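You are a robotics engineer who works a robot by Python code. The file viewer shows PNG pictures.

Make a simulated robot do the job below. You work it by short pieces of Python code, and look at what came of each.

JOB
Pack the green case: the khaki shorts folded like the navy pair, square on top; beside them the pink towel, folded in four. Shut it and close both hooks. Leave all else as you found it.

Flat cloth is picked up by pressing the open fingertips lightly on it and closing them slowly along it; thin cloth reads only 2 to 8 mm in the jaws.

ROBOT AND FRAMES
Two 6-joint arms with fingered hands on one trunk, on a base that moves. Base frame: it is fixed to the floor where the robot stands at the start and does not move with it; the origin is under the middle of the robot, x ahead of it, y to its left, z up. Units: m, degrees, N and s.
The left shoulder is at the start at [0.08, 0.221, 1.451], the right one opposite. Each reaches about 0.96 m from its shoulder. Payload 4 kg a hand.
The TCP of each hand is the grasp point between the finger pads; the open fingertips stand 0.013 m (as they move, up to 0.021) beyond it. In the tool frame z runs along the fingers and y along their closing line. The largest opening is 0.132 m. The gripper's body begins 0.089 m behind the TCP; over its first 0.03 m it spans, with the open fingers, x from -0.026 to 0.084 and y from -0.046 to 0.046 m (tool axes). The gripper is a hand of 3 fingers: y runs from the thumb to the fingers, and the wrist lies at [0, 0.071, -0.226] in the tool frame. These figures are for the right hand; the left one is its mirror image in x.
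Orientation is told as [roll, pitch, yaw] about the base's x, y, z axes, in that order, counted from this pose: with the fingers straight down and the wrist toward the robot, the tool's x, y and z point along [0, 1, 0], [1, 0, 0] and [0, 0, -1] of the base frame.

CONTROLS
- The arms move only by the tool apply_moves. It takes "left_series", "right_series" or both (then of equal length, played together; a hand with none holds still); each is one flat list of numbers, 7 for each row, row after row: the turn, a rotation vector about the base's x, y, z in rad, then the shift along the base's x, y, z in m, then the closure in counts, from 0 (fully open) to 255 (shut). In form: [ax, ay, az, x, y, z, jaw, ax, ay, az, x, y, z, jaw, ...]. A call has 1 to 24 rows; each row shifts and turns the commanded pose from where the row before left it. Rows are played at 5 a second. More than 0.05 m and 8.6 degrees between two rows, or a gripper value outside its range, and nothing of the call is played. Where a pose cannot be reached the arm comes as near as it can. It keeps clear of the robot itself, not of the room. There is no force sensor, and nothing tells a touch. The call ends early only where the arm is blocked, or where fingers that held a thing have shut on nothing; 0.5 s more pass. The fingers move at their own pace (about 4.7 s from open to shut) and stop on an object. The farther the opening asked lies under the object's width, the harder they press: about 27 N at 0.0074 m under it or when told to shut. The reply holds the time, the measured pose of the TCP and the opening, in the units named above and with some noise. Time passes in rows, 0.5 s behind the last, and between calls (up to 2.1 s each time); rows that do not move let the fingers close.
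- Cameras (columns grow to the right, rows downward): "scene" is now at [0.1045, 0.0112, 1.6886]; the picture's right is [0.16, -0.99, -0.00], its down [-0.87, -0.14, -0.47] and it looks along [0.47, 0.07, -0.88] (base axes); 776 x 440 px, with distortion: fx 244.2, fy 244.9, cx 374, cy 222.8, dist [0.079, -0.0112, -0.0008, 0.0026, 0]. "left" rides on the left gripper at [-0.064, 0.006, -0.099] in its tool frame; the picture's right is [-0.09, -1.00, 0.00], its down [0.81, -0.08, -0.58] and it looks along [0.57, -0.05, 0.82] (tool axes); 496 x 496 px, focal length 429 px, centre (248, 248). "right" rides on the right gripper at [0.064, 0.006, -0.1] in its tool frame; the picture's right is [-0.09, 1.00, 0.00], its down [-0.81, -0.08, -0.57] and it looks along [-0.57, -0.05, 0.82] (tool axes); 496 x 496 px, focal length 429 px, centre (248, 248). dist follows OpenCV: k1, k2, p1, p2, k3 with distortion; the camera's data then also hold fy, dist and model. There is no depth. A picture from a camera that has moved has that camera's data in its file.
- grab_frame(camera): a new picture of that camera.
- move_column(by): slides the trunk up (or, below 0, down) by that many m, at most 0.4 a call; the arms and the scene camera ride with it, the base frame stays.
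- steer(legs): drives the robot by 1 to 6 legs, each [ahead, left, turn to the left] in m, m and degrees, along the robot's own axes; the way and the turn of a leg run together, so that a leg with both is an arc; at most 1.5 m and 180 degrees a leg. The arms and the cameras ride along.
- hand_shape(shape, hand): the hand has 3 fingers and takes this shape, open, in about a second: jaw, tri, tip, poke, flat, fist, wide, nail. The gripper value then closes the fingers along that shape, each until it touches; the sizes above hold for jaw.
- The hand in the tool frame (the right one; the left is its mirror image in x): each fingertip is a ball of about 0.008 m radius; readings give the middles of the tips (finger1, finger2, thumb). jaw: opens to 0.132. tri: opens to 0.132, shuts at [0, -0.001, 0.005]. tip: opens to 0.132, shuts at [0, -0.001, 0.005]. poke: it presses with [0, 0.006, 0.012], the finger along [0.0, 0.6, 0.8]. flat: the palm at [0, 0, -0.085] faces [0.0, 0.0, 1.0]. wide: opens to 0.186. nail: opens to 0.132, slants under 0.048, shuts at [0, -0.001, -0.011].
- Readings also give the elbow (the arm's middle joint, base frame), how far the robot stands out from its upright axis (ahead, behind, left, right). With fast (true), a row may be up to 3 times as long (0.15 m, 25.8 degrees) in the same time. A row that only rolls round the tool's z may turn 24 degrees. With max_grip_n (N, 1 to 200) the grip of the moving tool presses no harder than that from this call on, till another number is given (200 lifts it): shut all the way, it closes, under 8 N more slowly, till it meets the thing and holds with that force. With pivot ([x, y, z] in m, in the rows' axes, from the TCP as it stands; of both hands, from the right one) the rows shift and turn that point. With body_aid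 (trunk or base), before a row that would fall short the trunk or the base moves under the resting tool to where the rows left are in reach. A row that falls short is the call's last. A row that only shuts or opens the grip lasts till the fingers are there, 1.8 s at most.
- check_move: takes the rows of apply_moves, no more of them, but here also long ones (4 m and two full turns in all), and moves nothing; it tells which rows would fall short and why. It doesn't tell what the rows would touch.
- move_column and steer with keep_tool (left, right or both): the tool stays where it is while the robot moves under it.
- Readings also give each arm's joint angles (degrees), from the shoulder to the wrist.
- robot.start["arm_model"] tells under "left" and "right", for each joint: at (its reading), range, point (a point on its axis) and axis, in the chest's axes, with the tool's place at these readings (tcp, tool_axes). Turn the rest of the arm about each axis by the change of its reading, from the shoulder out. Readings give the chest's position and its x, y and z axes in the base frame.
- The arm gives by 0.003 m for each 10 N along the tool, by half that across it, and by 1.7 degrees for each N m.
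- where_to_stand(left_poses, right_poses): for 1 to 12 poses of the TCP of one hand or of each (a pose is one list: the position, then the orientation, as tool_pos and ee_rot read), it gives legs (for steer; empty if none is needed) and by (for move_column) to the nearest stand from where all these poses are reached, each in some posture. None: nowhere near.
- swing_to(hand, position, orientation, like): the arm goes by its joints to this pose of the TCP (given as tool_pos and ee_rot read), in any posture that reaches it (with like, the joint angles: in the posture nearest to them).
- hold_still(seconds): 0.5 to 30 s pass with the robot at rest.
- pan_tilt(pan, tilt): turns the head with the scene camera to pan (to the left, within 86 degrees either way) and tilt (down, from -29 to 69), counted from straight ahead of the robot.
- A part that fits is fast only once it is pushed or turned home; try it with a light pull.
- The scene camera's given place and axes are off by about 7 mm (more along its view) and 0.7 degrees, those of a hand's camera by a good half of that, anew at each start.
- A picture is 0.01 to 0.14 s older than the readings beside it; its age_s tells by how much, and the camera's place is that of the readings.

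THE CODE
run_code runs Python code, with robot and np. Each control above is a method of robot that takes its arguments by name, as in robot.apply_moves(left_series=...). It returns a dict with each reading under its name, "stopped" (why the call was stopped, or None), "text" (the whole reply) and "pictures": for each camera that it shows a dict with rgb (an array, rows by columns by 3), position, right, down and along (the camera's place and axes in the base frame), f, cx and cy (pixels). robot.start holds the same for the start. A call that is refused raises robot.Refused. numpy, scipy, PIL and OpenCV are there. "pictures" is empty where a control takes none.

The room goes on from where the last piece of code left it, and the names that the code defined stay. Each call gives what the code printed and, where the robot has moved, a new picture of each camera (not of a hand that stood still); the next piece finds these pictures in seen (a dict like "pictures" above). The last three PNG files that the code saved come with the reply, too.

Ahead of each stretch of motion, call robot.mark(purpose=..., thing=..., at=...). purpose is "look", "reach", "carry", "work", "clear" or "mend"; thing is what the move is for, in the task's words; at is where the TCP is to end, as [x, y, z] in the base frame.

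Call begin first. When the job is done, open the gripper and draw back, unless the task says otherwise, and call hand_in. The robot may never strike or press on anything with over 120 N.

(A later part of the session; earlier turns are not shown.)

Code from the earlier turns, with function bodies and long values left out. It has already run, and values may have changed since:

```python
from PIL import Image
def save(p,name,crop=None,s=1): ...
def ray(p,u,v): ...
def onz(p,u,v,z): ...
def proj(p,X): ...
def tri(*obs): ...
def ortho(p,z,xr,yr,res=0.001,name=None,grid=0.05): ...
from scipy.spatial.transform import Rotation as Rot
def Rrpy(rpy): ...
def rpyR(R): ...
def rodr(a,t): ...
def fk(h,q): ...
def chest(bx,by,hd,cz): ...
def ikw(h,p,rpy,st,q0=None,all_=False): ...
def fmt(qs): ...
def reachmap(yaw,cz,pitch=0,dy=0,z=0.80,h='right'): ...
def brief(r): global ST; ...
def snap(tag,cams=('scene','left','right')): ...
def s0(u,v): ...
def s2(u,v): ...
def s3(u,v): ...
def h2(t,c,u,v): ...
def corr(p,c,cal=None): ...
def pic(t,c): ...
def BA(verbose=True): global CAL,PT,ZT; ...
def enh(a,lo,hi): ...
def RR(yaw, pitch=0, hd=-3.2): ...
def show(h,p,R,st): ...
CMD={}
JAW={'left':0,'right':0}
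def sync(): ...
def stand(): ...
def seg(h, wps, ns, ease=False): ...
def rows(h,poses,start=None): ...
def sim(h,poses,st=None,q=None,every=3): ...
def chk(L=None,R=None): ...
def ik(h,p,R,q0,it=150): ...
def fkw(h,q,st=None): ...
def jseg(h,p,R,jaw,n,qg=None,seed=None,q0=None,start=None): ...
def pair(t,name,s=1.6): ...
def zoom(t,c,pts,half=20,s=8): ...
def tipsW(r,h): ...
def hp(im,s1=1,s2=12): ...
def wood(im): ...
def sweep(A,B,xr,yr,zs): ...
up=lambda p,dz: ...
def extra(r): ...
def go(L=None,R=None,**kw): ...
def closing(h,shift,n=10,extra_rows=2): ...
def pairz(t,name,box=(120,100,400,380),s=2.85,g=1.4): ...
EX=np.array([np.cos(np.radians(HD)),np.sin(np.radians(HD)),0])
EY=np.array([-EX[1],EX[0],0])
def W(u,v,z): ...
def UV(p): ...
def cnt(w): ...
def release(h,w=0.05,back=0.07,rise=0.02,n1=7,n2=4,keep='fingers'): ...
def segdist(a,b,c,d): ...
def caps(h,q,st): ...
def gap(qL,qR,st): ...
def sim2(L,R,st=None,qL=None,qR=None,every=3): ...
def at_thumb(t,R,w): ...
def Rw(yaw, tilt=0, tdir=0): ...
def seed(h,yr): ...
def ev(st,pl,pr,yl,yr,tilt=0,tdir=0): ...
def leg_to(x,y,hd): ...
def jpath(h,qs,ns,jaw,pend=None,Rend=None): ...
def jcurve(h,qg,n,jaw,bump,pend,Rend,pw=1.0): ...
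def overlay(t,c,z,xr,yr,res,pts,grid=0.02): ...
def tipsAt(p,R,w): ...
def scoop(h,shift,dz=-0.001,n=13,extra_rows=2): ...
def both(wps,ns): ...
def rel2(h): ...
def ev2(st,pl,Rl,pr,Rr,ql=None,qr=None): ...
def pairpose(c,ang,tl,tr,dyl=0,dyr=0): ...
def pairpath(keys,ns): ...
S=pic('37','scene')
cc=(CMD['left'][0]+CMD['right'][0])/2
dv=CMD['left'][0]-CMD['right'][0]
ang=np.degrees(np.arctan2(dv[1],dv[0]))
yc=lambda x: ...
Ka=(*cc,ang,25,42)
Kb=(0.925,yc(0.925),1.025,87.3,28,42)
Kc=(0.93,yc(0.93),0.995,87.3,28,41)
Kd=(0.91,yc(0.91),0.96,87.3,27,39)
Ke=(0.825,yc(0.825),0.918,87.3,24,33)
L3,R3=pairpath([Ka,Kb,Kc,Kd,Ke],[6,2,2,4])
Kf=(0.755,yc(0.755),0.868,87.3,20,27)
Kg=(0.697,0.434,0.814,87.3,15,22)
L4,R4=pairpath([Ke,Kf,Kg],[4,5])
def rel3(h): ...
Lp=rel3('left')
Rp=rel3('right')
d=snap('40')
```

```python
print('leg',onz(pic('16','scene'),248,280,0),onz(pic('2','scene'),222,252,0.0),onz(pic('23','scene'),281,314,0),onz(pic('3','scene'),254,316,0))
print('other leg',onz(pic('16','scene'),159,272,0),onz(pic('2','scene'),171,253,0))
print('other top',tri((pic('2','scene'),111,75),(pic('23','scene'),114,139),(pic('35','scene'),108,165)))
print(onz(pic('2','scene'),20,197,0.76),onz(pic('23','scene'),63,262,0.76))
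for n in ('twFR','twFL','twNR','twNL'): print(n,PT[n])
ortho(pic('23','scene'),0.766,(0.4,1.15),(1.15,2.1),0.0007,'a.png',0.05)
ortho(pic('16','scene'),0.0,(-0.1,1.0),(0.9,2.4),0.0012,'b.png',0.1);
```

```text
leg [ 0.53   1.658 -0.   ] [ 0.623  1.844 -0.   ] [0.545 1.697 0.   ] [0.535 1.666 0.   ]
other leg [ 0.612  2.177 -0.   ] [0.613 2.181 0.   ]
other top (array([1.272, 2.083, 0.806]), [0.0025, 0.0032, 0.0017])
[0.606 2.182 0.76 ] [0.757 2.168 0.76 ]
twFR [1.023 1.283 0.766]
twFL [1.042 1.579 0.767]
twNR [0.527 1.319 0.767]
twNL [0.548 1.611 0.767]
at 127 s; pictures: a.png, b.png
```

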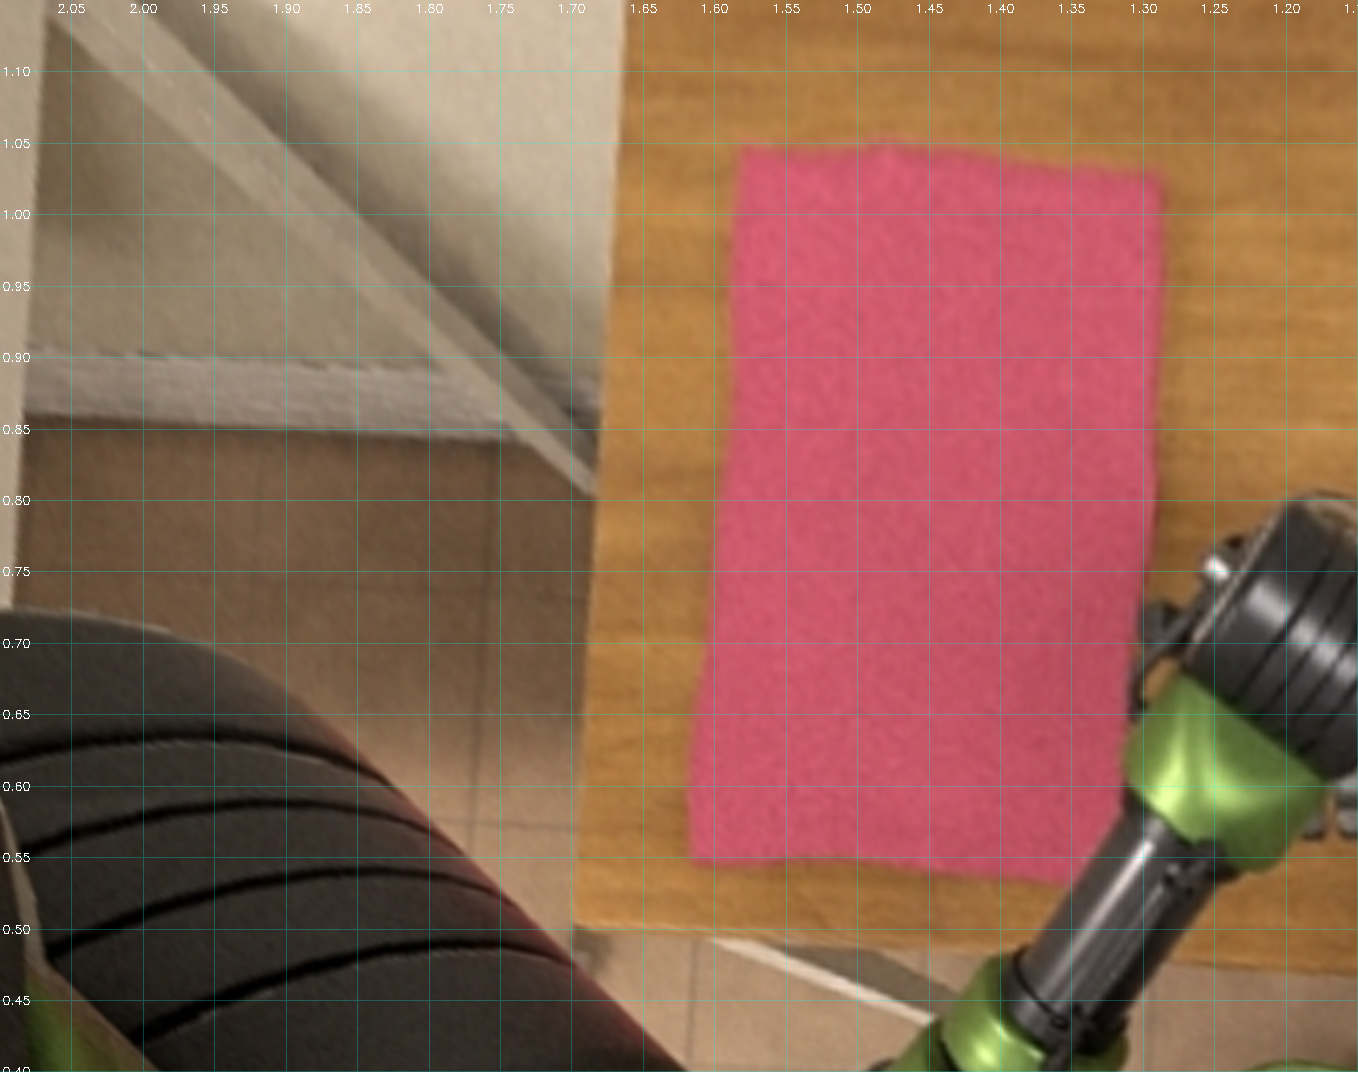

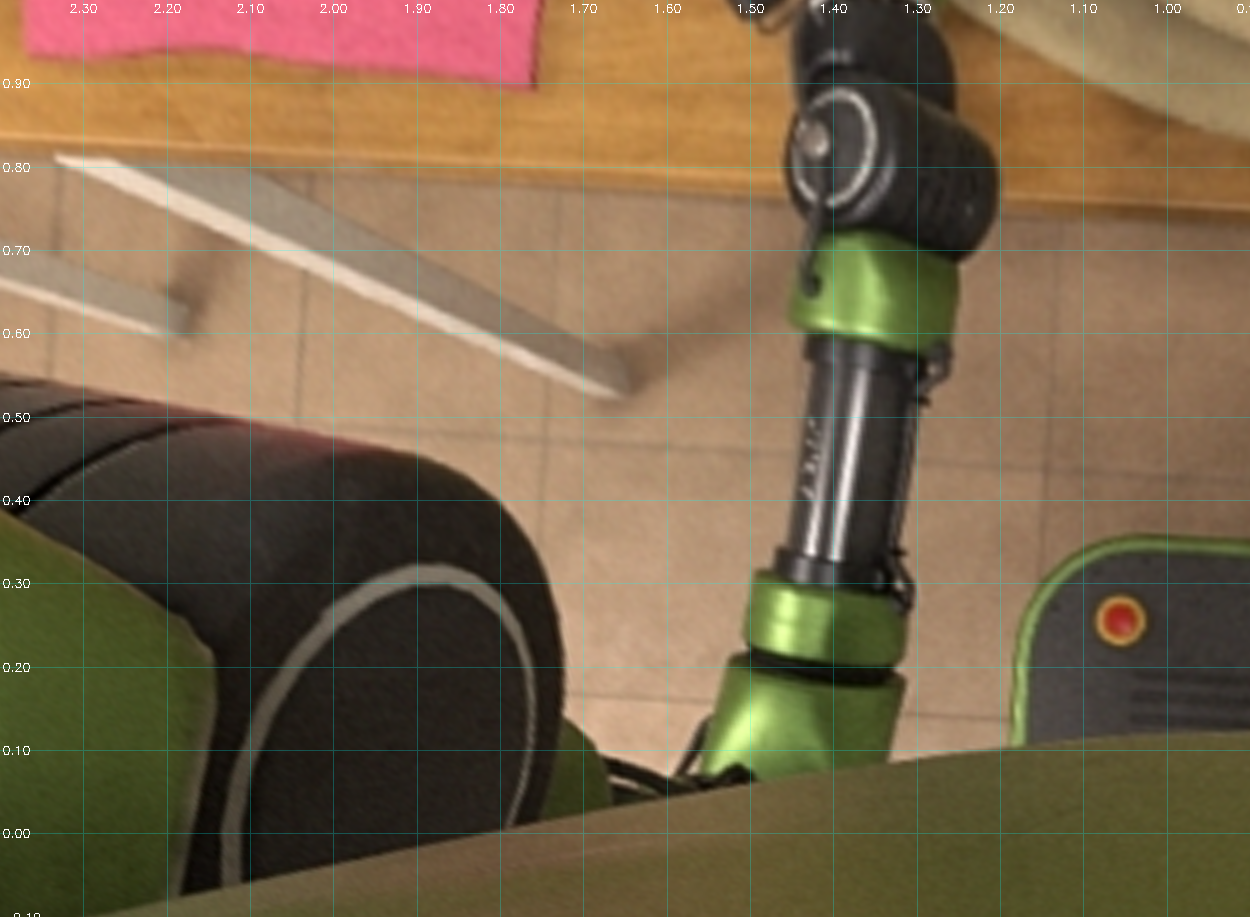

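```python
sl=np.array([0,30,0,60,10,-70,160.]);sr=np.array([-10,30,0,60,-10,-70,-160.])
for cz in (1.36,1.32,1.28):
    st=(0.27,1.32,-3,cz);print(cz)
    print('  grip',ev2(st,(1.022,1.55,0.776),Rw(166),(1.005,1.312,0.776),Rw(175),sl,sr))
    print('  top ',ev2(st,(0.88,1.56,0.975),Rw(166,10,-3),(0.865,1.32,0.975),Rw(175,10,-3),sl,sr))
    st=(0.10,1.33,-3,cz)
    print('  end ',ev2(st,(0.58,1.58,0.80),Rw(166,35,-3),(0.56,1.345,0.80),Rw(175,35,-3),sl,sr))
print('L->R')
for st in [(0.16,1.62,-10,1.42),(0.16,1.66,-18,1.42)]:
    print('  grip',ev(st,(0.76,1.57,0.777),(0.575,1.585,0.777),87,87))
    print('  top ',ev(st,(0.755,1.51,0.87),(0.57,1.52,0.87),87,87))
    s_=(st[0],st[1]-0.1)+st[2:]
    print('  end ',ev(s_,(0.75,1.335,0.80),(0.565,1.35,0.80),87,87,15,87))
print('R->L')
for st in [(0.16,1.45,-10,1.42),(0.16,1.55,-18,1.42),(0.18,1.6,-25,1.40)]:
    print('  grip',ev(st,(0.75,1.325,0.777),(0.565,1.34,0.777),87,87))
    print('  top ',ev(st,(0.755,1.45,0.89),(0.57,1.46,0.89),87,87))
    print('  end ',ev(st,(0.76,1.56,0.80),(0.575,1.575,0.80),87,87,15,-93))
```

```text
1.36
  grip [  6  37  47  15 -46 156] [ -24   55   12  -30  -33 -134] FAIL0.005 gap 0.124 wrist-wrist
  top  [  9  13 116  14 -81 163] [ -32   22  103  -26  -81 -152] gap 0.119 wrist-wrist
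  end  [ 19 -26 113  64 -28 106] [-54  -9  99 -72 -57 -99] gap 0.139 fore2-wrist
1.32
  grip [  6  35  56  14 -53 159] [ -24   47   34  -23  -46 -144] gap 0.119 wrist-wrist
  top  [  9  17 119  14 -87 165] [ -32   25  106  -25  -86 -154] gap 0.118 wrist-wrist
  end  [ 19 -27 120  54 -32 116] [ -54   -9  106  -68  -59 -106] gap 0.136 fore2-wrist
1.28
  grip [  6  35  63  13 -60 160] [ -24   45   45  -20  -55 -148] gap 0.118 wrist-wrist
  top  [  9  21 121  14 -93 166] [ -32   28  108  -25  -91 -157] gap 0.117 wrist-wrist
  end  [ 19 -27 126  46 -36 126] [ -54   -9  112  -65  -62 -114] gap 0.131 wrist-wrist
L->R
  grip [-11  23  59  40 -73  98] [ -46   13   74  -33 -111  -57] gap -0.032 fore-wrist
  top  [-17  25  72  37 -80 113] [ -39    7   98  -40 -115  -74] FAIL0.039 gap -0.024 fore2-wrist
  end  [-29  44  29  23 -60 116] [ -21   -2   97  -25 -101  -79] gap 0.020 fore2-wrist
  grip [ -6  20  64  39 -72 102] [ -48   14   72  -35 -107  -62] gap -0.026 fore-wrist
  top  [-12  22  76  36 -79 116] [ -40    9   95  -40 -115  -79] FAIL0.011 gap -0.014 fore2-wrist
  end  [-24  41  34  22 -61 121] [-23   2  93 -25 -98 -85] gap 0.023 fore2-wrist
R->L
  grip [-18  28  51  40 -65 103] [ -38    5   84  -36 -108  -65] gap -0.007 fore2-wrist
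  top  [ -5  18  85  39 -92 108] [ -50   17   88  -36 -115  -64] FAIL0.087 gap -0.042 fore-wrist
  end  [ 14  18  66  54 -92  81] [ -62   50   12  -30 -107  -32] FAIL0.017 gap -0.081 fore2-wrist
  grip [-19  33  42  39 -57 108] [ -32    5   84  -39 -100  -76] gap 0.017 fore2-wrist
  top  [ -7  19  84  37 -86 115] [ -46   12   93  -40 -115  -76] FAIL0.046 gap -0.023 fore2-wrist
  end  [ 12  13  73  55 -85  88] [ -61   35   38  -38 -114  -46] gap -0.078 fore2-wrist
  grip [-17  29  53  35 -59 117] [-31   4  88 -40 -98 -84] gap 0.021 fore2-wrist
  top  [ -6  16  92  35 -87 122] [ -47   11   99  -43 -115  -84] FAIL0.039 gap -0.003 fore2-wrist
  end  [ 14   7  85  55 -85  96] [ -64   27   56  -44 -115  -57] FAIL0.020 gap -0.074 fore2-wrist
at 127 s; pictures: none, as the robot has not moved
```

```python
robot.mark(purpose='reach',thing='pink towel',at=[1.005,1.312,0.86])
r=robot.steer(legs=[leg_to(0.25,1.375,-3)]);brief(r);print(extra(r));sync();d=snap('41')
ortho(pic('41','scene'),0.766,(0.4,1.15),(1.0,1.95),0.0007,'a.png',0.05);
```

```text
t 133.2 stopped None base [0.247, 1.3799, -2.1] chest [0.2466, 1.3747, 1.5773]
  left [0.6444, 1.6147, 0.9438] [-1.0, 15.1, 179.1] w 0.0598 q [8.4, -29.1, 0.0, 110.6, 11.3, -27.0, 165.2]
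  right [0.6531, 1.4216, 0.9443] [3.0, -21.9, -5.0] w 0.0598 q [-41.6, 4.3, 0.0, 87.6, 14.6, -103.1, 44.8]
[]
at 133 s; pictures: scene, right, left, a.png
```

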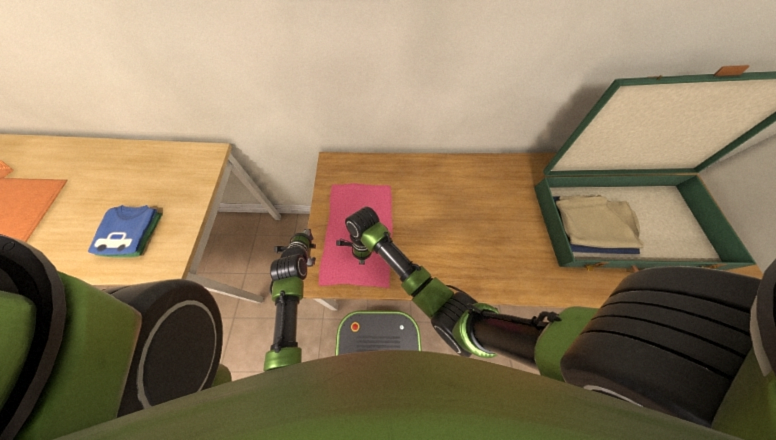

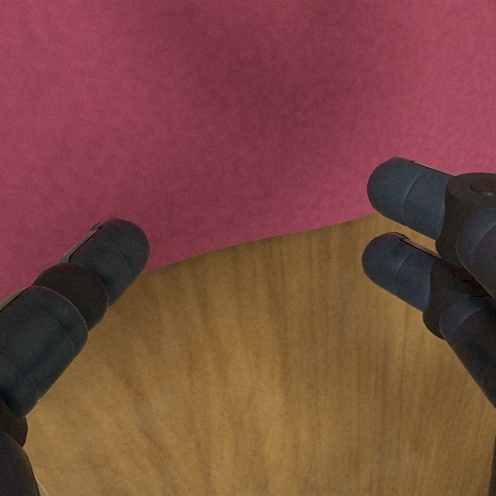

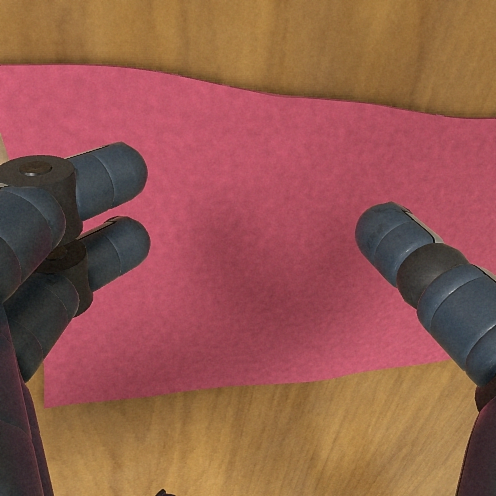

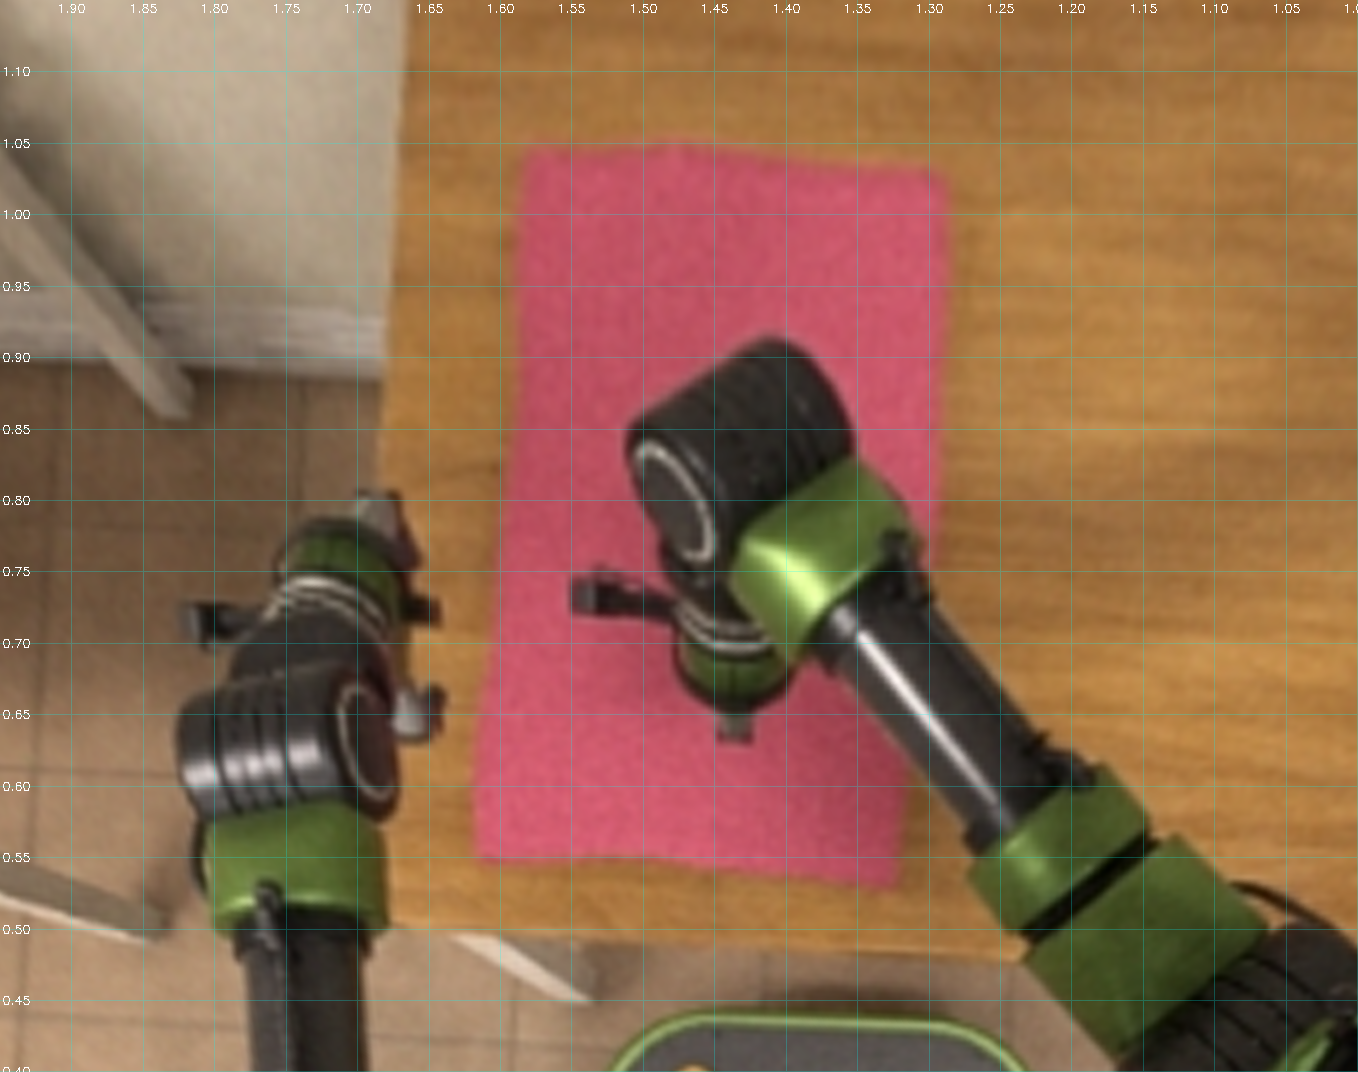

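```python
gL=np.array([1.022,1.549,0.7745]);gR=np.array([1.011,1.317,0.7745]);RL=Rw(163);RRt=Rw(-155)
for cz in (1.30,1.27,1.24):
    st=stand()[:3]+(cz,)
    print(cz,ev2(st,gL,RL,gR,RRt,sl,np.array([-10,30,0,60,10,-70,160.])))
    print('  top',ev2(st,(0.88,1.56,0.975),Rw(163,10,-3),(0.865,1.325,0.975),Rw(-155,10,-3),sl,np.array([-10,30,0,60,10,-70,160.])))
dz=1.577-1.27
pL=up(gL,0.075+dz);pR=up(gR,0.075+dz)
qLg,e1=ikw('left',pL,RL,stand(),sl);qRg,e2=ikw('right',pR,RRt,stand(),[-10,30,0,60,10,-70,160.]);print(qLg,e1,qRg,e2)
Lp=jcurve('left',qLg,22,cnt(0.056),[0]*7,pL,RL);Rp=jcurve('right',qRg,22,cnt(0.056),[6,0,0,0,0,0,0],pR,RRt)
for i in range(0,22,3): print(i,Lp[i][0],rpyR(Lp[i][1]).round(0),Rp[i][0],rpyR(Rp[i][1]).round(0))
sim2(Lp,Rp)
for h,P in (('left',Lp),('right',Rp)):
    print(max(np.degrees(Rot.from_matrix(b[1]@a[1].T).magnitude()) for a,b in zip([CMD[h]]+P[:-1],P)),max(np.linalg.norm(b[0]-a[0]) for a,b in zip([CMD[h]]+P[:-1],P)))
```

```text
1.3 [  0  41  49  12 -51 161] [-14  47  37  12 -46 162] gap 0.148 wrist-wrist
  top [  0  22 115  10 -88 168] [-20  25 110   2 -86 172] gap 0.152 wrist-wrist
1.27 [  0  41  55  11 -57 163] [-14  46  45  11 -52 163] gap 0.148 wrist-wrist
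  top [  0  25 116  10 -92 169] [-20  28 111   2 -90 172] gap 0.152 wrist-wrist
1.24 [  0  41  59  11 -61 164] [-14  46  50  10 -57 164] gap 0.148 wrist-wrist
  top [  0  28 117  10 -96 170] [-20  31 112   2 -94 172] gap 0.152 wrist-wrist
[ -0.458  41.769   0.     64.938   9.966 -67.923 165.065] 1.772548322408868e-05 [-13.962  46.126   0.     56.929   9.353 -64.096 165.748] 0.00016887536772287624
0 [0.664 1.614 0.941] [ -1.  14. 178.] [0.679 1.413 0.95 ] [  3. -23. -13.]
3 [0.722 1.61  0.94 ] [ -1.  12. 176.] [0.75 1.38 0.97] [  4. -27. -37.]
6 [0.782 1.605 0.95 ] [ -1.  10. 174.] [0.808 1.344 0.994] [  7. -28. -61.]
9 [0.84  1.597 0.97 ] [ -0.   8. 172.] [0.855 1.315 1.02 ] [ 10. -25. -84.]
12 [0.894 1.588 1.002] [ -0.   6. 169.] [0.896 1.297 1.048] [  12.  -21. -105.]
15 [0.944 1.576 1.044] [ -0.   4. 167.] [0.933 1.293 1.079] [  11.  -14. -124.]
18 [0.987 1.563 1.096] [ -0.   2. 165.] [0.971 1.301 1.114] [   7.   -7. -140.]
21 [1.022 1.549 1.156] [  0.   0. 163.] [1.011 1.317 1.156] [   0.    0. -155.]
0 L [  7 -27 109   9 -29 167]  R [ -39    5   88   14 -102   50]  0.072 ('flange', 'cam')
3 L [  6 -17 103  10 -35 166]  R [-33  11  83  14 -97  67]  0.106 ('flange', 'cam')
6 L [  5  -7  97  10 -40 166]  R [-28  17  79  13 -91  83]  0.14 ('wrist', 'wrist')
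9 L [  4   3  90  10 -46 166]  R [-23  23  75  12 -86 100]  0.153 ('wrist', 'wrist')
12 L [  3  13  84  10 -51 165]  R [-19  29  70  12 -80 116]  0.16 ('wrist', 'wrist')
15 L [  2  22  78  10 -57 165]  R [-17  34  66  11 -75 133]  0.16 ('wrist', 'wrist')
18 L [  1  32  71  10 -62 165]  R [-15  40  61  10 -70 149]  0.155 ('wrist', 'wrist')
21 L [  0  42  65  10 -68 165]  R [-14  46  57   9 -64 166]  0.148 ('wrist', 'wrist')
worst gap (np.float64(0.072), 'flange', 'cam', 0)
1.027009815844975 0.024008429272810914
7.939980508818109 0.028358322099478195
at 133 s; pictures: none, as the robot has not moved
```

```python
robot.mark(purpose='reach',thing='pink towel',at=list(gR))
r=go(Lp,Rp)
if not r['bad']:
    r=robot.move_column(by=-0.30);brief(r);print(extra(r));sync()
d=snap('42')
T=tipsAt(gL,RL,0.056)+tipsAt(gR,RRt,0.056)
a=overlay('42','left',0.766,(0.92,1.12),(1.42,1.66),0.00035,T);b=overlay('42','right',0.766,(0.92,1.12),(1.22,1.46),0.00035,T)
Image.fromarray(np.hstack([a,b])).save('a.png')
```

```text
t 138.8 stopped None base [0.2471, 1.38, -2.1] chest [0.2518, 1.3761, 1.5773]
  left [1.0225, 1.5508, 1.1563] [0.2, -0.1, 162.9] w 0.0553 q [0.2, 41.7, 0.0, 65.0, 10.6, -68.0, 164.4]
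  right [1.0112, 1.3182, 1.1562] [0.0, 0.1, -155.0] w 0.0553 q [-14.4, 46.2, 0.0, 56.7, 9.2, -63.5, 166.0]
  err left [ 0.5  1.8 -0.2] mm [-0.2  0.2 -0.1] tips [[-0.0116, 0.0366, 0.0048], [0.0122, 0.0361, 0.005], [0.0009, -0.0369, 0.0039]]
  err right [ 0.2  1.2 -0.3] mm [ 0.  -0.1 -0. ] tips [[0.0117, 0.0355, 0.0056], [-0.0117, 0.0359, 0.0042], [-0.0008, -0.0369, 0.0035]]
t 142.9 stopped None base [0.2471, 1.38, -2.1] chest [0.2508, 1.3761, 1.2776]
  left [1.0225, 1.5509, 0.8573] [0.2, -0.1, 162.9] w 0.0553 q [0.2, 41.9, 0.0, 64.8, 10.6, -67.9, 164.4]
  right [1.011, 1.3186, 0.8575] [0.0, 0.1, -155.0] w 0.0553 q [-14.5, 46.4, 0.0, 56.5, 9.1, -63.5, 166.1]
[]
at 143 s; pictures: scene, right, left, a.png
```

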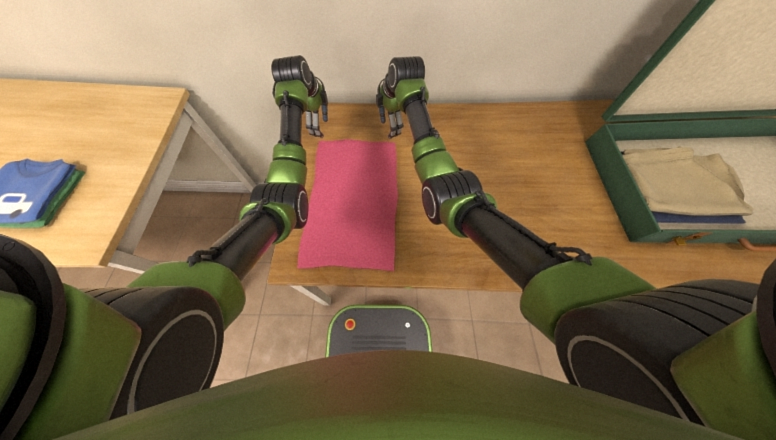

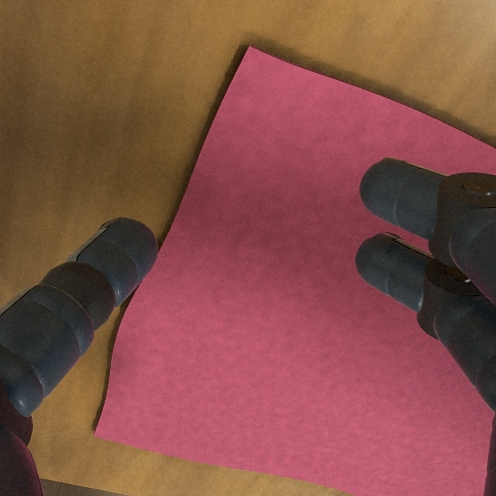

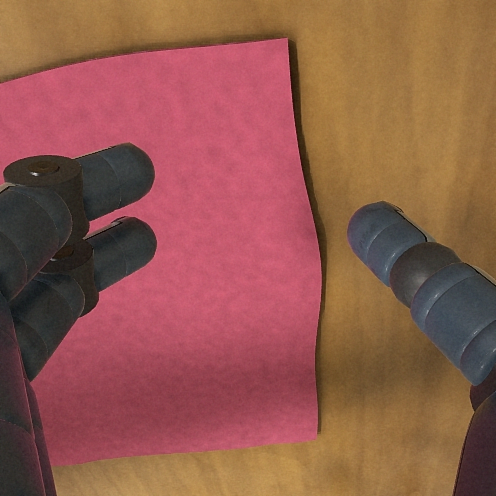

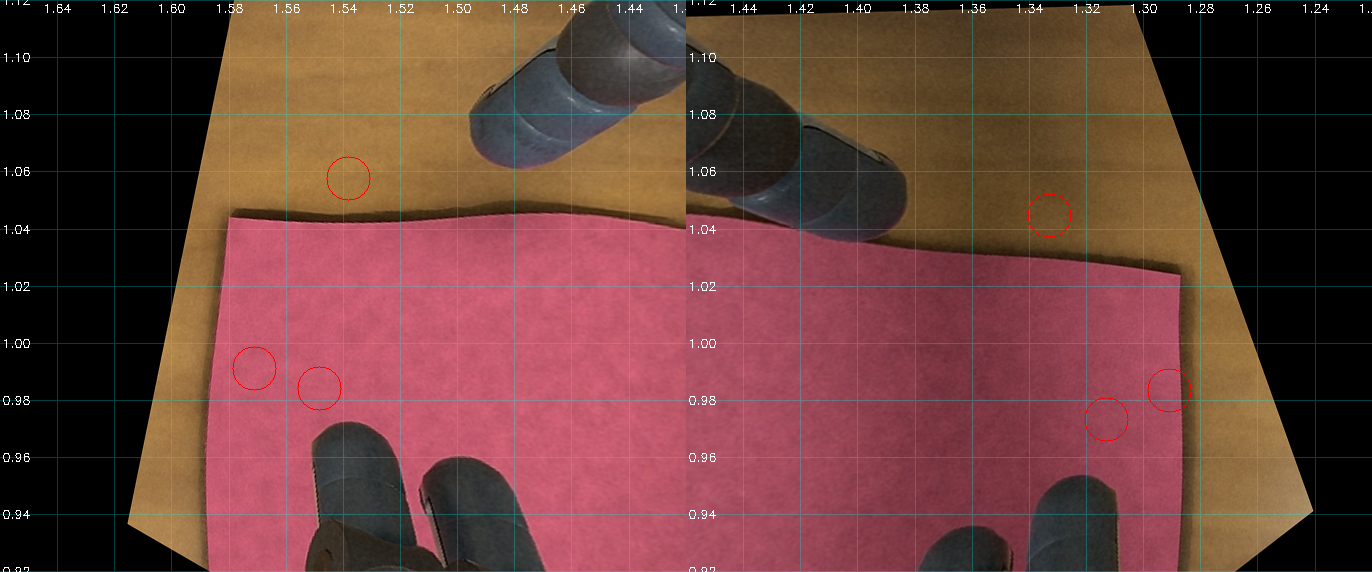

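```python
gL=np.array([1.022,1.547,0.775]);gR=np.array([1.012,1.326,0.775]);RL=Rw(163,2,163);RRt=Rw(-155,2,205)
Lp=seg('left',[(up(gL,0.015),RL,None),(gL,None,None)],[3,3])
Rp=seg('right',[(up(gR,0.015),RRt,None),(gR,None,None)],[3,3])
sim2(Lp,Rp,every=6)
r=go(Lp,Rp);d=snap('43')
```

```text
0 L [  0  42  61  10 -65 164]  R [-14  47  53   9 -61 166]  0.143 ('wrist', 'wrist')
5 L [ -1  42  51  10 -56 163]  R [-15  49  37  10 -50 164]  0.131 ('wrist', 'wrist')
worst gap (np.float64(0.131), 'wrist', 'wrist', 2)
t 144.7 stopped None base [0.2471, 1.38, -2.1] chest [0.249, 1.376, 1.2779]
  left [1.0211, 1.547, 0.7755] [-0.3, -1.9, 162.9] w 0.0553 q [-0.5, 42.4, 0.0, 50.4, 10.5, -55.8, 162.4]
  right [1.0122, 1.3262, 0.7766] [-0.1, -2.1, -155.0] w 0.0553 q [-15.2, 50.9, 0.0, 34.8, 9.8, -48.6, 164.0]
  err left [-0.9  0.   0.5] mm [ 0.3 -0.2 -0.1] tips [[-0.0116, 0.0366, 0.0048], [0.0122, 0.0361, 0.005], [0.0009, -0.0369, 0.0039]]
  err right [0.2 0.2 1.6] mm [ 0.   0.1 -0. ] tips [[0.0119, 0.0355, 0.0051], [-0.0117, 0.0359, 0.0042], [-0.0008, -0.0369, 0.0035]]
at 145 s; pictures: scene, right, left
```

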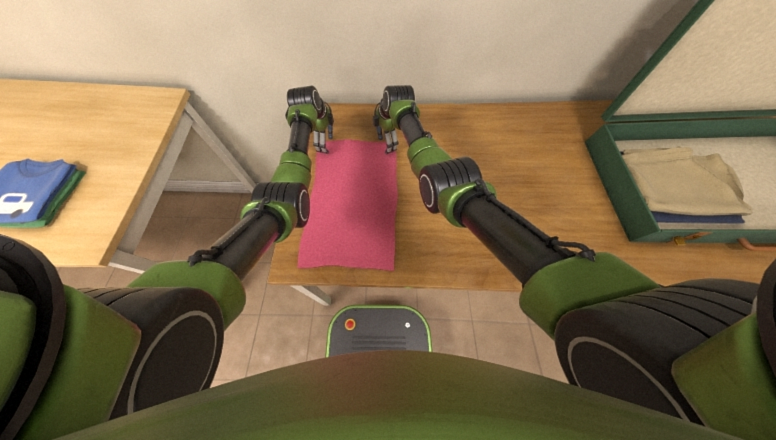

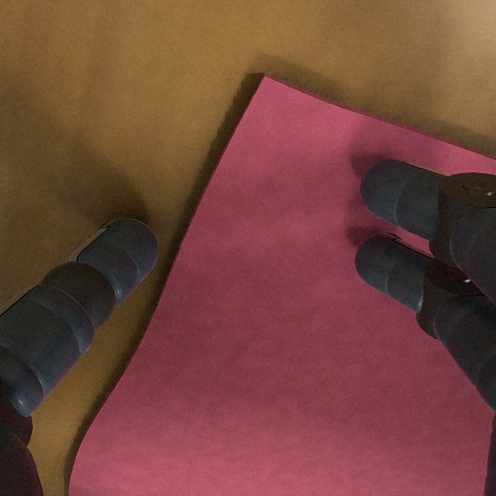

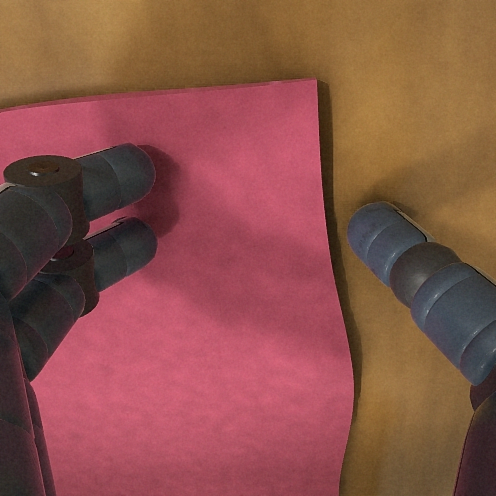

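```python
Lp=seg('left',[(CMD['left'][0]-EX*0.022+[0,0,-0.001],None,255),(None,None,255)],[12,2])
Rp=seg('right',[(CMD['right'][0]-EX*0.02+[0,0,-0.0005],None,255),(None,None,255)],[12,2])
robot.mark(purpose='work',thing='pink towel',at=list(Rp[-1][0]))
r=go(Lp,Rp);d=snap('44')
```

```text
t 147.7 stopped None base [0.2471, 1.38, -2.1] chest [0.2498, 1.3761, 1.2777]
  left [1.0003, 1.5481, 0.7743] [-0.2, -1.8, 162.9] w 0.0126 q [-0.5, 37.5, 0.0, 59.0, 10.1, -59.3, 163.1]
  right [0.9912, 1.3269, 0.7748] [-0.1, -2.1, -155.0] w 0.0136 q [-15.7, 44.4, 0.0, 46.8, 8.7, -54.0, 165.7]
  err left [ 0.3 -0.1  0.3] mm [ 0.1 -0.2 -0.1] tips [[-0.0116, 0.0091, 0.0031], [0.0116, 0.008, 0.0018], [-0.0001, -0.0078, -0.0001]]
  err right [-0.8 -0.2  0.3] mm [ 0.   0.1 -0. ] tips [[0.0123, 0.009, 0.0029], [-0.0118, 0.0084, 0.0019], [-0.0003, -0.008, -0.0009]]
at 148 s; pictures: scene, right, left
```

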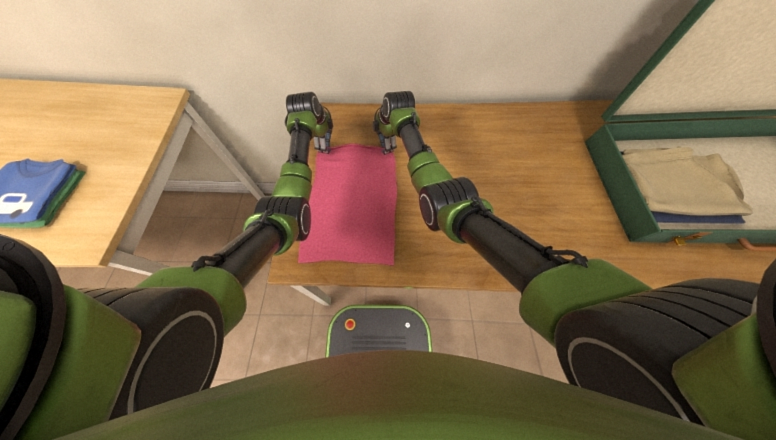

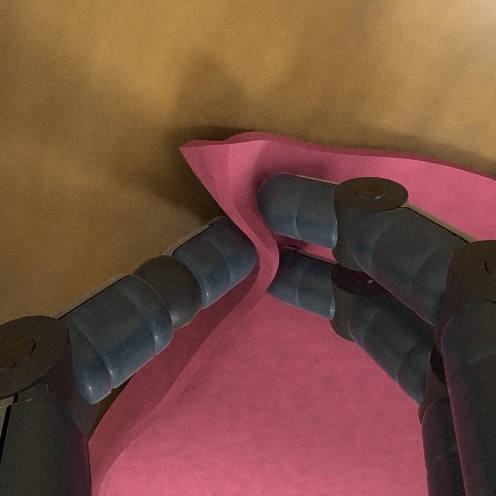

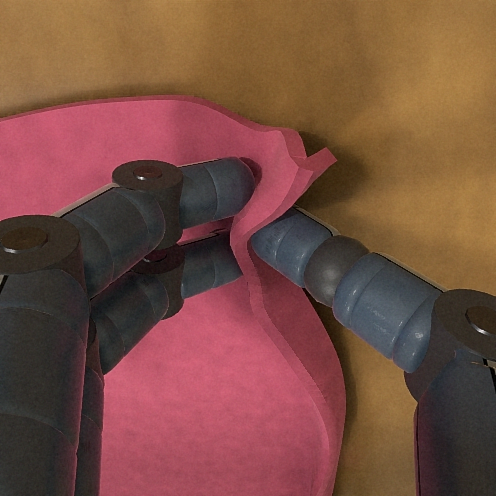

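```python
pair('44','a.png')
ortho(pic('44','scene'),0.767,(0.45,1.12),(1.15,1.75),0.0007,'b.png',0.05);
```

```text
at 148 s; pictures: a.png, b.png
```

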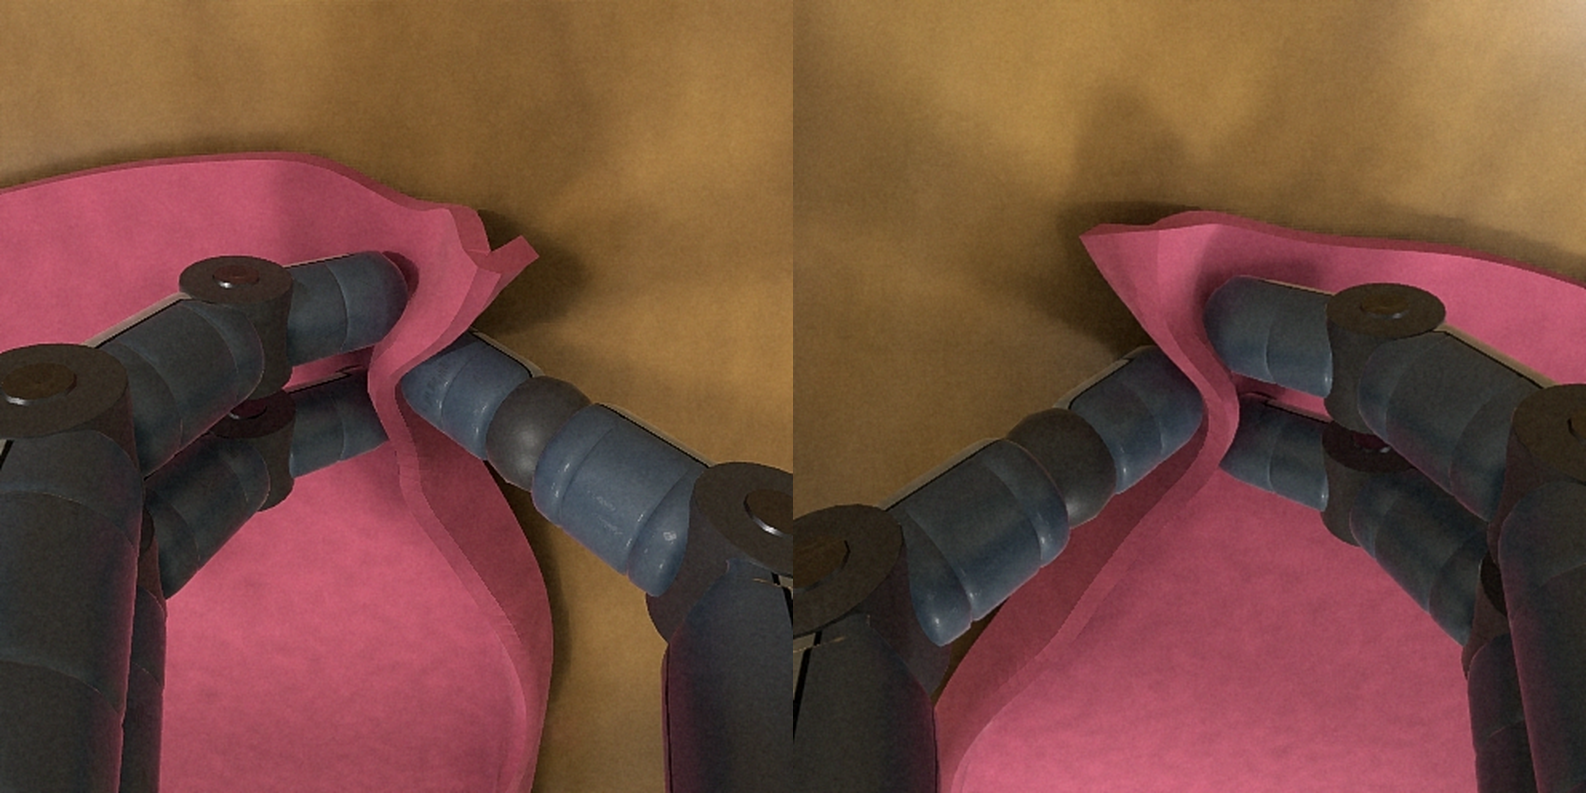

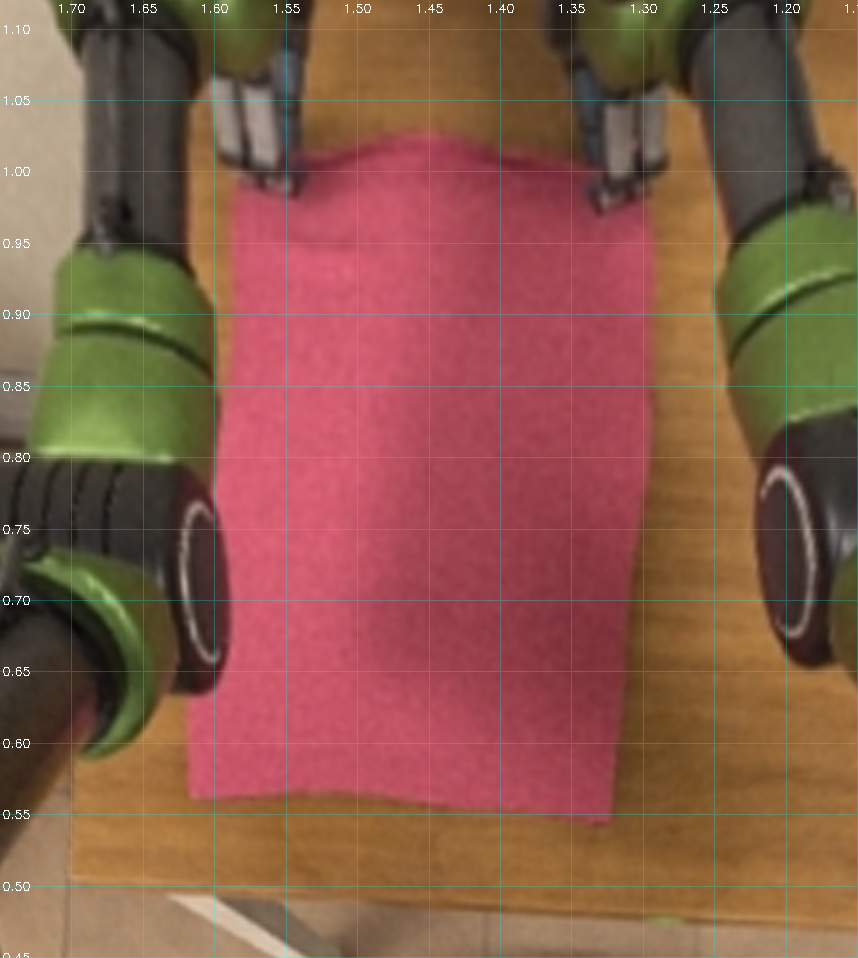

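```python
TH=-4.1;TX=np.array([np.cos(np.radians(TH)),np.sin(np.radians(TH)),0]);TY=np.array([-TX[1],TX[0],0])
tL=CMD['left'][0]*[1,1,0];tR=CMD['right'][0]*[1,1,0]
fL=(np.array([0.808,1.56,0])-tL)@TX;fR=(np.array([0.791,1.34,0])-tR)@TX;print(fL,fR)
def TW(h,s,z,inw=0.002):  # s: distance beyond the fold line
    return (tL+TX*(fL+s)-TY*inw if h=='left' else tR+TX*(fR+s)+TY*inw)+[0,0,z]
Lp=seg('left',[(TW('left',0.165,0.86),Rw(163,2,-4),None),(TW('left',0.085,0.955),Rw(163,10,-4),None)],[5,5])
Rp=seg('right',[(TW('right',0.168,0.86),Rw(-153,2,-4),None),(TW('right',0.085,0.955),Rw(-150,10,-4),None)],[5,5])
qL,qR=sim2(Lp,Rp,every=3)
b=stand();st2=(b[0]-0.17*TX[0],b[1]-0.17*TX[1],b[2],b[3])
for s,z,t in [(-0.085,0.955,10),(-0.165,0.875,28),(-0.228,0.802,42)]:
    for yr in (-150,-142):
        print(s,yr,ev2(st2,TW('left',s,z),Rw(163,t,-4),TW('right',s,z),Rw(yr,t,-4),qL,qR))
```

```text
-0.19238450840895027 -0.20143784459876304
0 L [ -1  36  65  10 -63 164]  R [-16  41  55   9 -58 166]  0.132 ('wrist', 'wrist')
3 L [ -1  33  78  10 -71 166]  R [-16  37  71   8 -68 167]  0.134 ('wrist', 'wrist')
6 L [ -1  28  95   9 -79 167]  R [-18  31  89   7 -77 168]  0.136 ('wrist', 'wrist')
9 L [  0  23 112   9 -87 168]  R [-20  27 107   5 -85 168]  0.138 ('fing', 'fing')
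worst gap (np.float64(0.132), 'wrist', 'wrist', 0)
-0.085 -150 [  0  23 112   9 -87 168] [-20  27 107   5 -85 168] gap 0.138 fing-fing
-0.085 -142 [  0  23 112   9 -87 168] [-19  28 106  11 -87 161] gap 0.133 fing-fing
-0.165 -150 [  0  -6 127  13 -55 162] [-29   0 121  -8 -57 171] gap 0.138 fing-fing
-0.165 -142 [  0  -6 127  13 -55 162] [-27   1 121   0 -59 160] gap 0.133 fing-fing
-0.228 -150 [  1 -26 123  37 -19 134] [-37 -17 119 -30 -29 172] FAIL0.091 gap 0.147 fing-fing
-0.228 -142 [  1 -26 123  37 -19 134] [-37 -17 118 -26 -29 172] FAIL0.036 gap 0.136 fing-fing
at 148 s; pictures: none, as the robot has not moved
```

```python
for s,z,t in [(-0.085,0.955,10),(-0.165,0.875,26),(-0.228,0.802,38),(-0.26,0.86,38)]:
    for yr,td in ((-148,32),(-140,40),(-140,25)):
        print(s,yr,td,ev2(st2,TW('left',s,z),Rw(163,t,-4),TW('right',s,z),Rw(yr,t,td),qL,qR))
```

```text
-0.085 -148 32 [  0  23 112   9 -87 168] [-17  27 107  13 -85 168] gap 0.142 fing-fing
-0.085 -140 40 [  0  23 112   9 -87 168] [-15  28 105  20 -86 161] gap 0.139 fing-fing
-0.085 -140 25 [  0  23 112   9 -87 168] [-17  27 106  17 -86 160] gap 0.137 fing-fing
-0.165 -148 32 [  0  -5 127  12 -58 163] [-19   0 121  17 -57 165] gap 0.152 fing-fing
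-0.165 -140 40 [  0  -5 127  12 -58 163] [-15   1 120  28 -61 154] gap 0.150 fing-fing
-0.165 -140 25 [  0  -5 127  12 -58 163] [-19   1 121  20 -59 154] gap 0.145 fing-fing
-0.228 -148 32 [  1 -25 124  28 -25 144] [-22 -18 119  28 -26 152] gap 0.160 fing-fing
-0.228 -140 40 [  1 -25 124  28 -25 144] [-16 -17 118  48 -35 132] gap 0.160 fing-fing
-0.228 -140 25 [  1 -25 124  28 -25 144] [-23 -18 120  30 -28 141] gap 0.151 fing-fing
-0.26 -148 32 [  2 -29 137  22 -32 150] [-25 -21 132  16 -33 165] gap 0.160 fing-fing
-0.26 -140 40 [  2 -29 137  22 -32 150] [-19 -20 131  37 -40 145] gap 0.160 fing-fing
-0.26 -140 25 [  2 -29 137  22 -32 150] [-26 -21 132  18 -35 153] gap 0.151 fing-fing
at 148 s; pictures: none, as the robot has not moved
```

```python
Lp=seg('left',[(TW('left',0.165,0.86),Rw(163,2,-4),None),(TW('left',0.085,0.955),Rw(163,10,-4),None)],[5,5])
Rp=seg('right',[(TW('right',0.168,0.86),Rw(-152,2,30),None),(TW('right',0.085,0.955),Rw(-148,10,30),None)],[5,5])
robot.mark(purpose='work',thing='pink towel',at=list(TW('right',-0.228,0.802)))
r=go(Lp,Rp)
if not r['bad']:
    b=stand();r=robot.steer(legs=[leg_to(b[0]-0.168*TX[0],b[1]-0.168*TX[1],b[2])]);brief(r);print(extra(r));sync()
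d=snap('45')
print(CMD['left'][0]-TW('left',-0.085,0.955),CMD['right'][0]-TW('right',-0.085,0.955))
ortho(pic('45','scene'),0.767,(0.45,1.12),(1.15,1.75),0.0007,'b.png',0.05);
```

```text
t 150.4 stopped None base [0.2471, 1.38, -2.1] chest [0.2496, 1.376, 1.2777]
  left [0.8923, 1.5537, 0.9533] [-2.6, 9.8, 162.7] w 0.0109 q [-0.1, 23.2, 0.0, 112.4, 9.4, -86.2, 167.9]
  right [0.8749, 1.3373, 0.9542] [0.3, 9.6, -148.1] w 0.0123 q [-17.8, 27.1, 0.0, 106.0, 12.1, -84.5, 167.9]
  err left [-0.5 -0.2 -1.7] mm [ 0.3 -0.2 -0.1] tips [[-0.0116, 0.0084, 0.0028], [0.0122, 0.0077, 0.0026], [0.0001, -0.0067, 0.0001]]
  err right [-1.1 -0.1 -0.8] mm [-0.2  0.4 -0.1] tips [[0.0117, 0.0082, 0.0031], [-0.0118, 0.0084, 0.0019], [-0.0003, -0.008, -0.0009]]
t 152.7 stopped None base [0.0777, 1.3879, -2.2] chest [0.0839, 1.3878, 1.2777]
  left [0.7265, 1.5662, 0.953] [-2.6, 9.7, 162.8] w 0.0109 q [-0.1, 23.2, 0.0, 112.3, 9.4, -86.3, 167.9]
  right [0.7095, 1.3502, 0.9535] [0.4, 9.8, -148.0] w 0.0123 q [-17.9, 26.9, 0.0, 106.0, 12.1, -84.2, 167.8]
[]
[ 0.003  0.    -0.002] [ 0.003  0.001 -0.001]
at 153 s; pictures: scene, right, left, b.png
```

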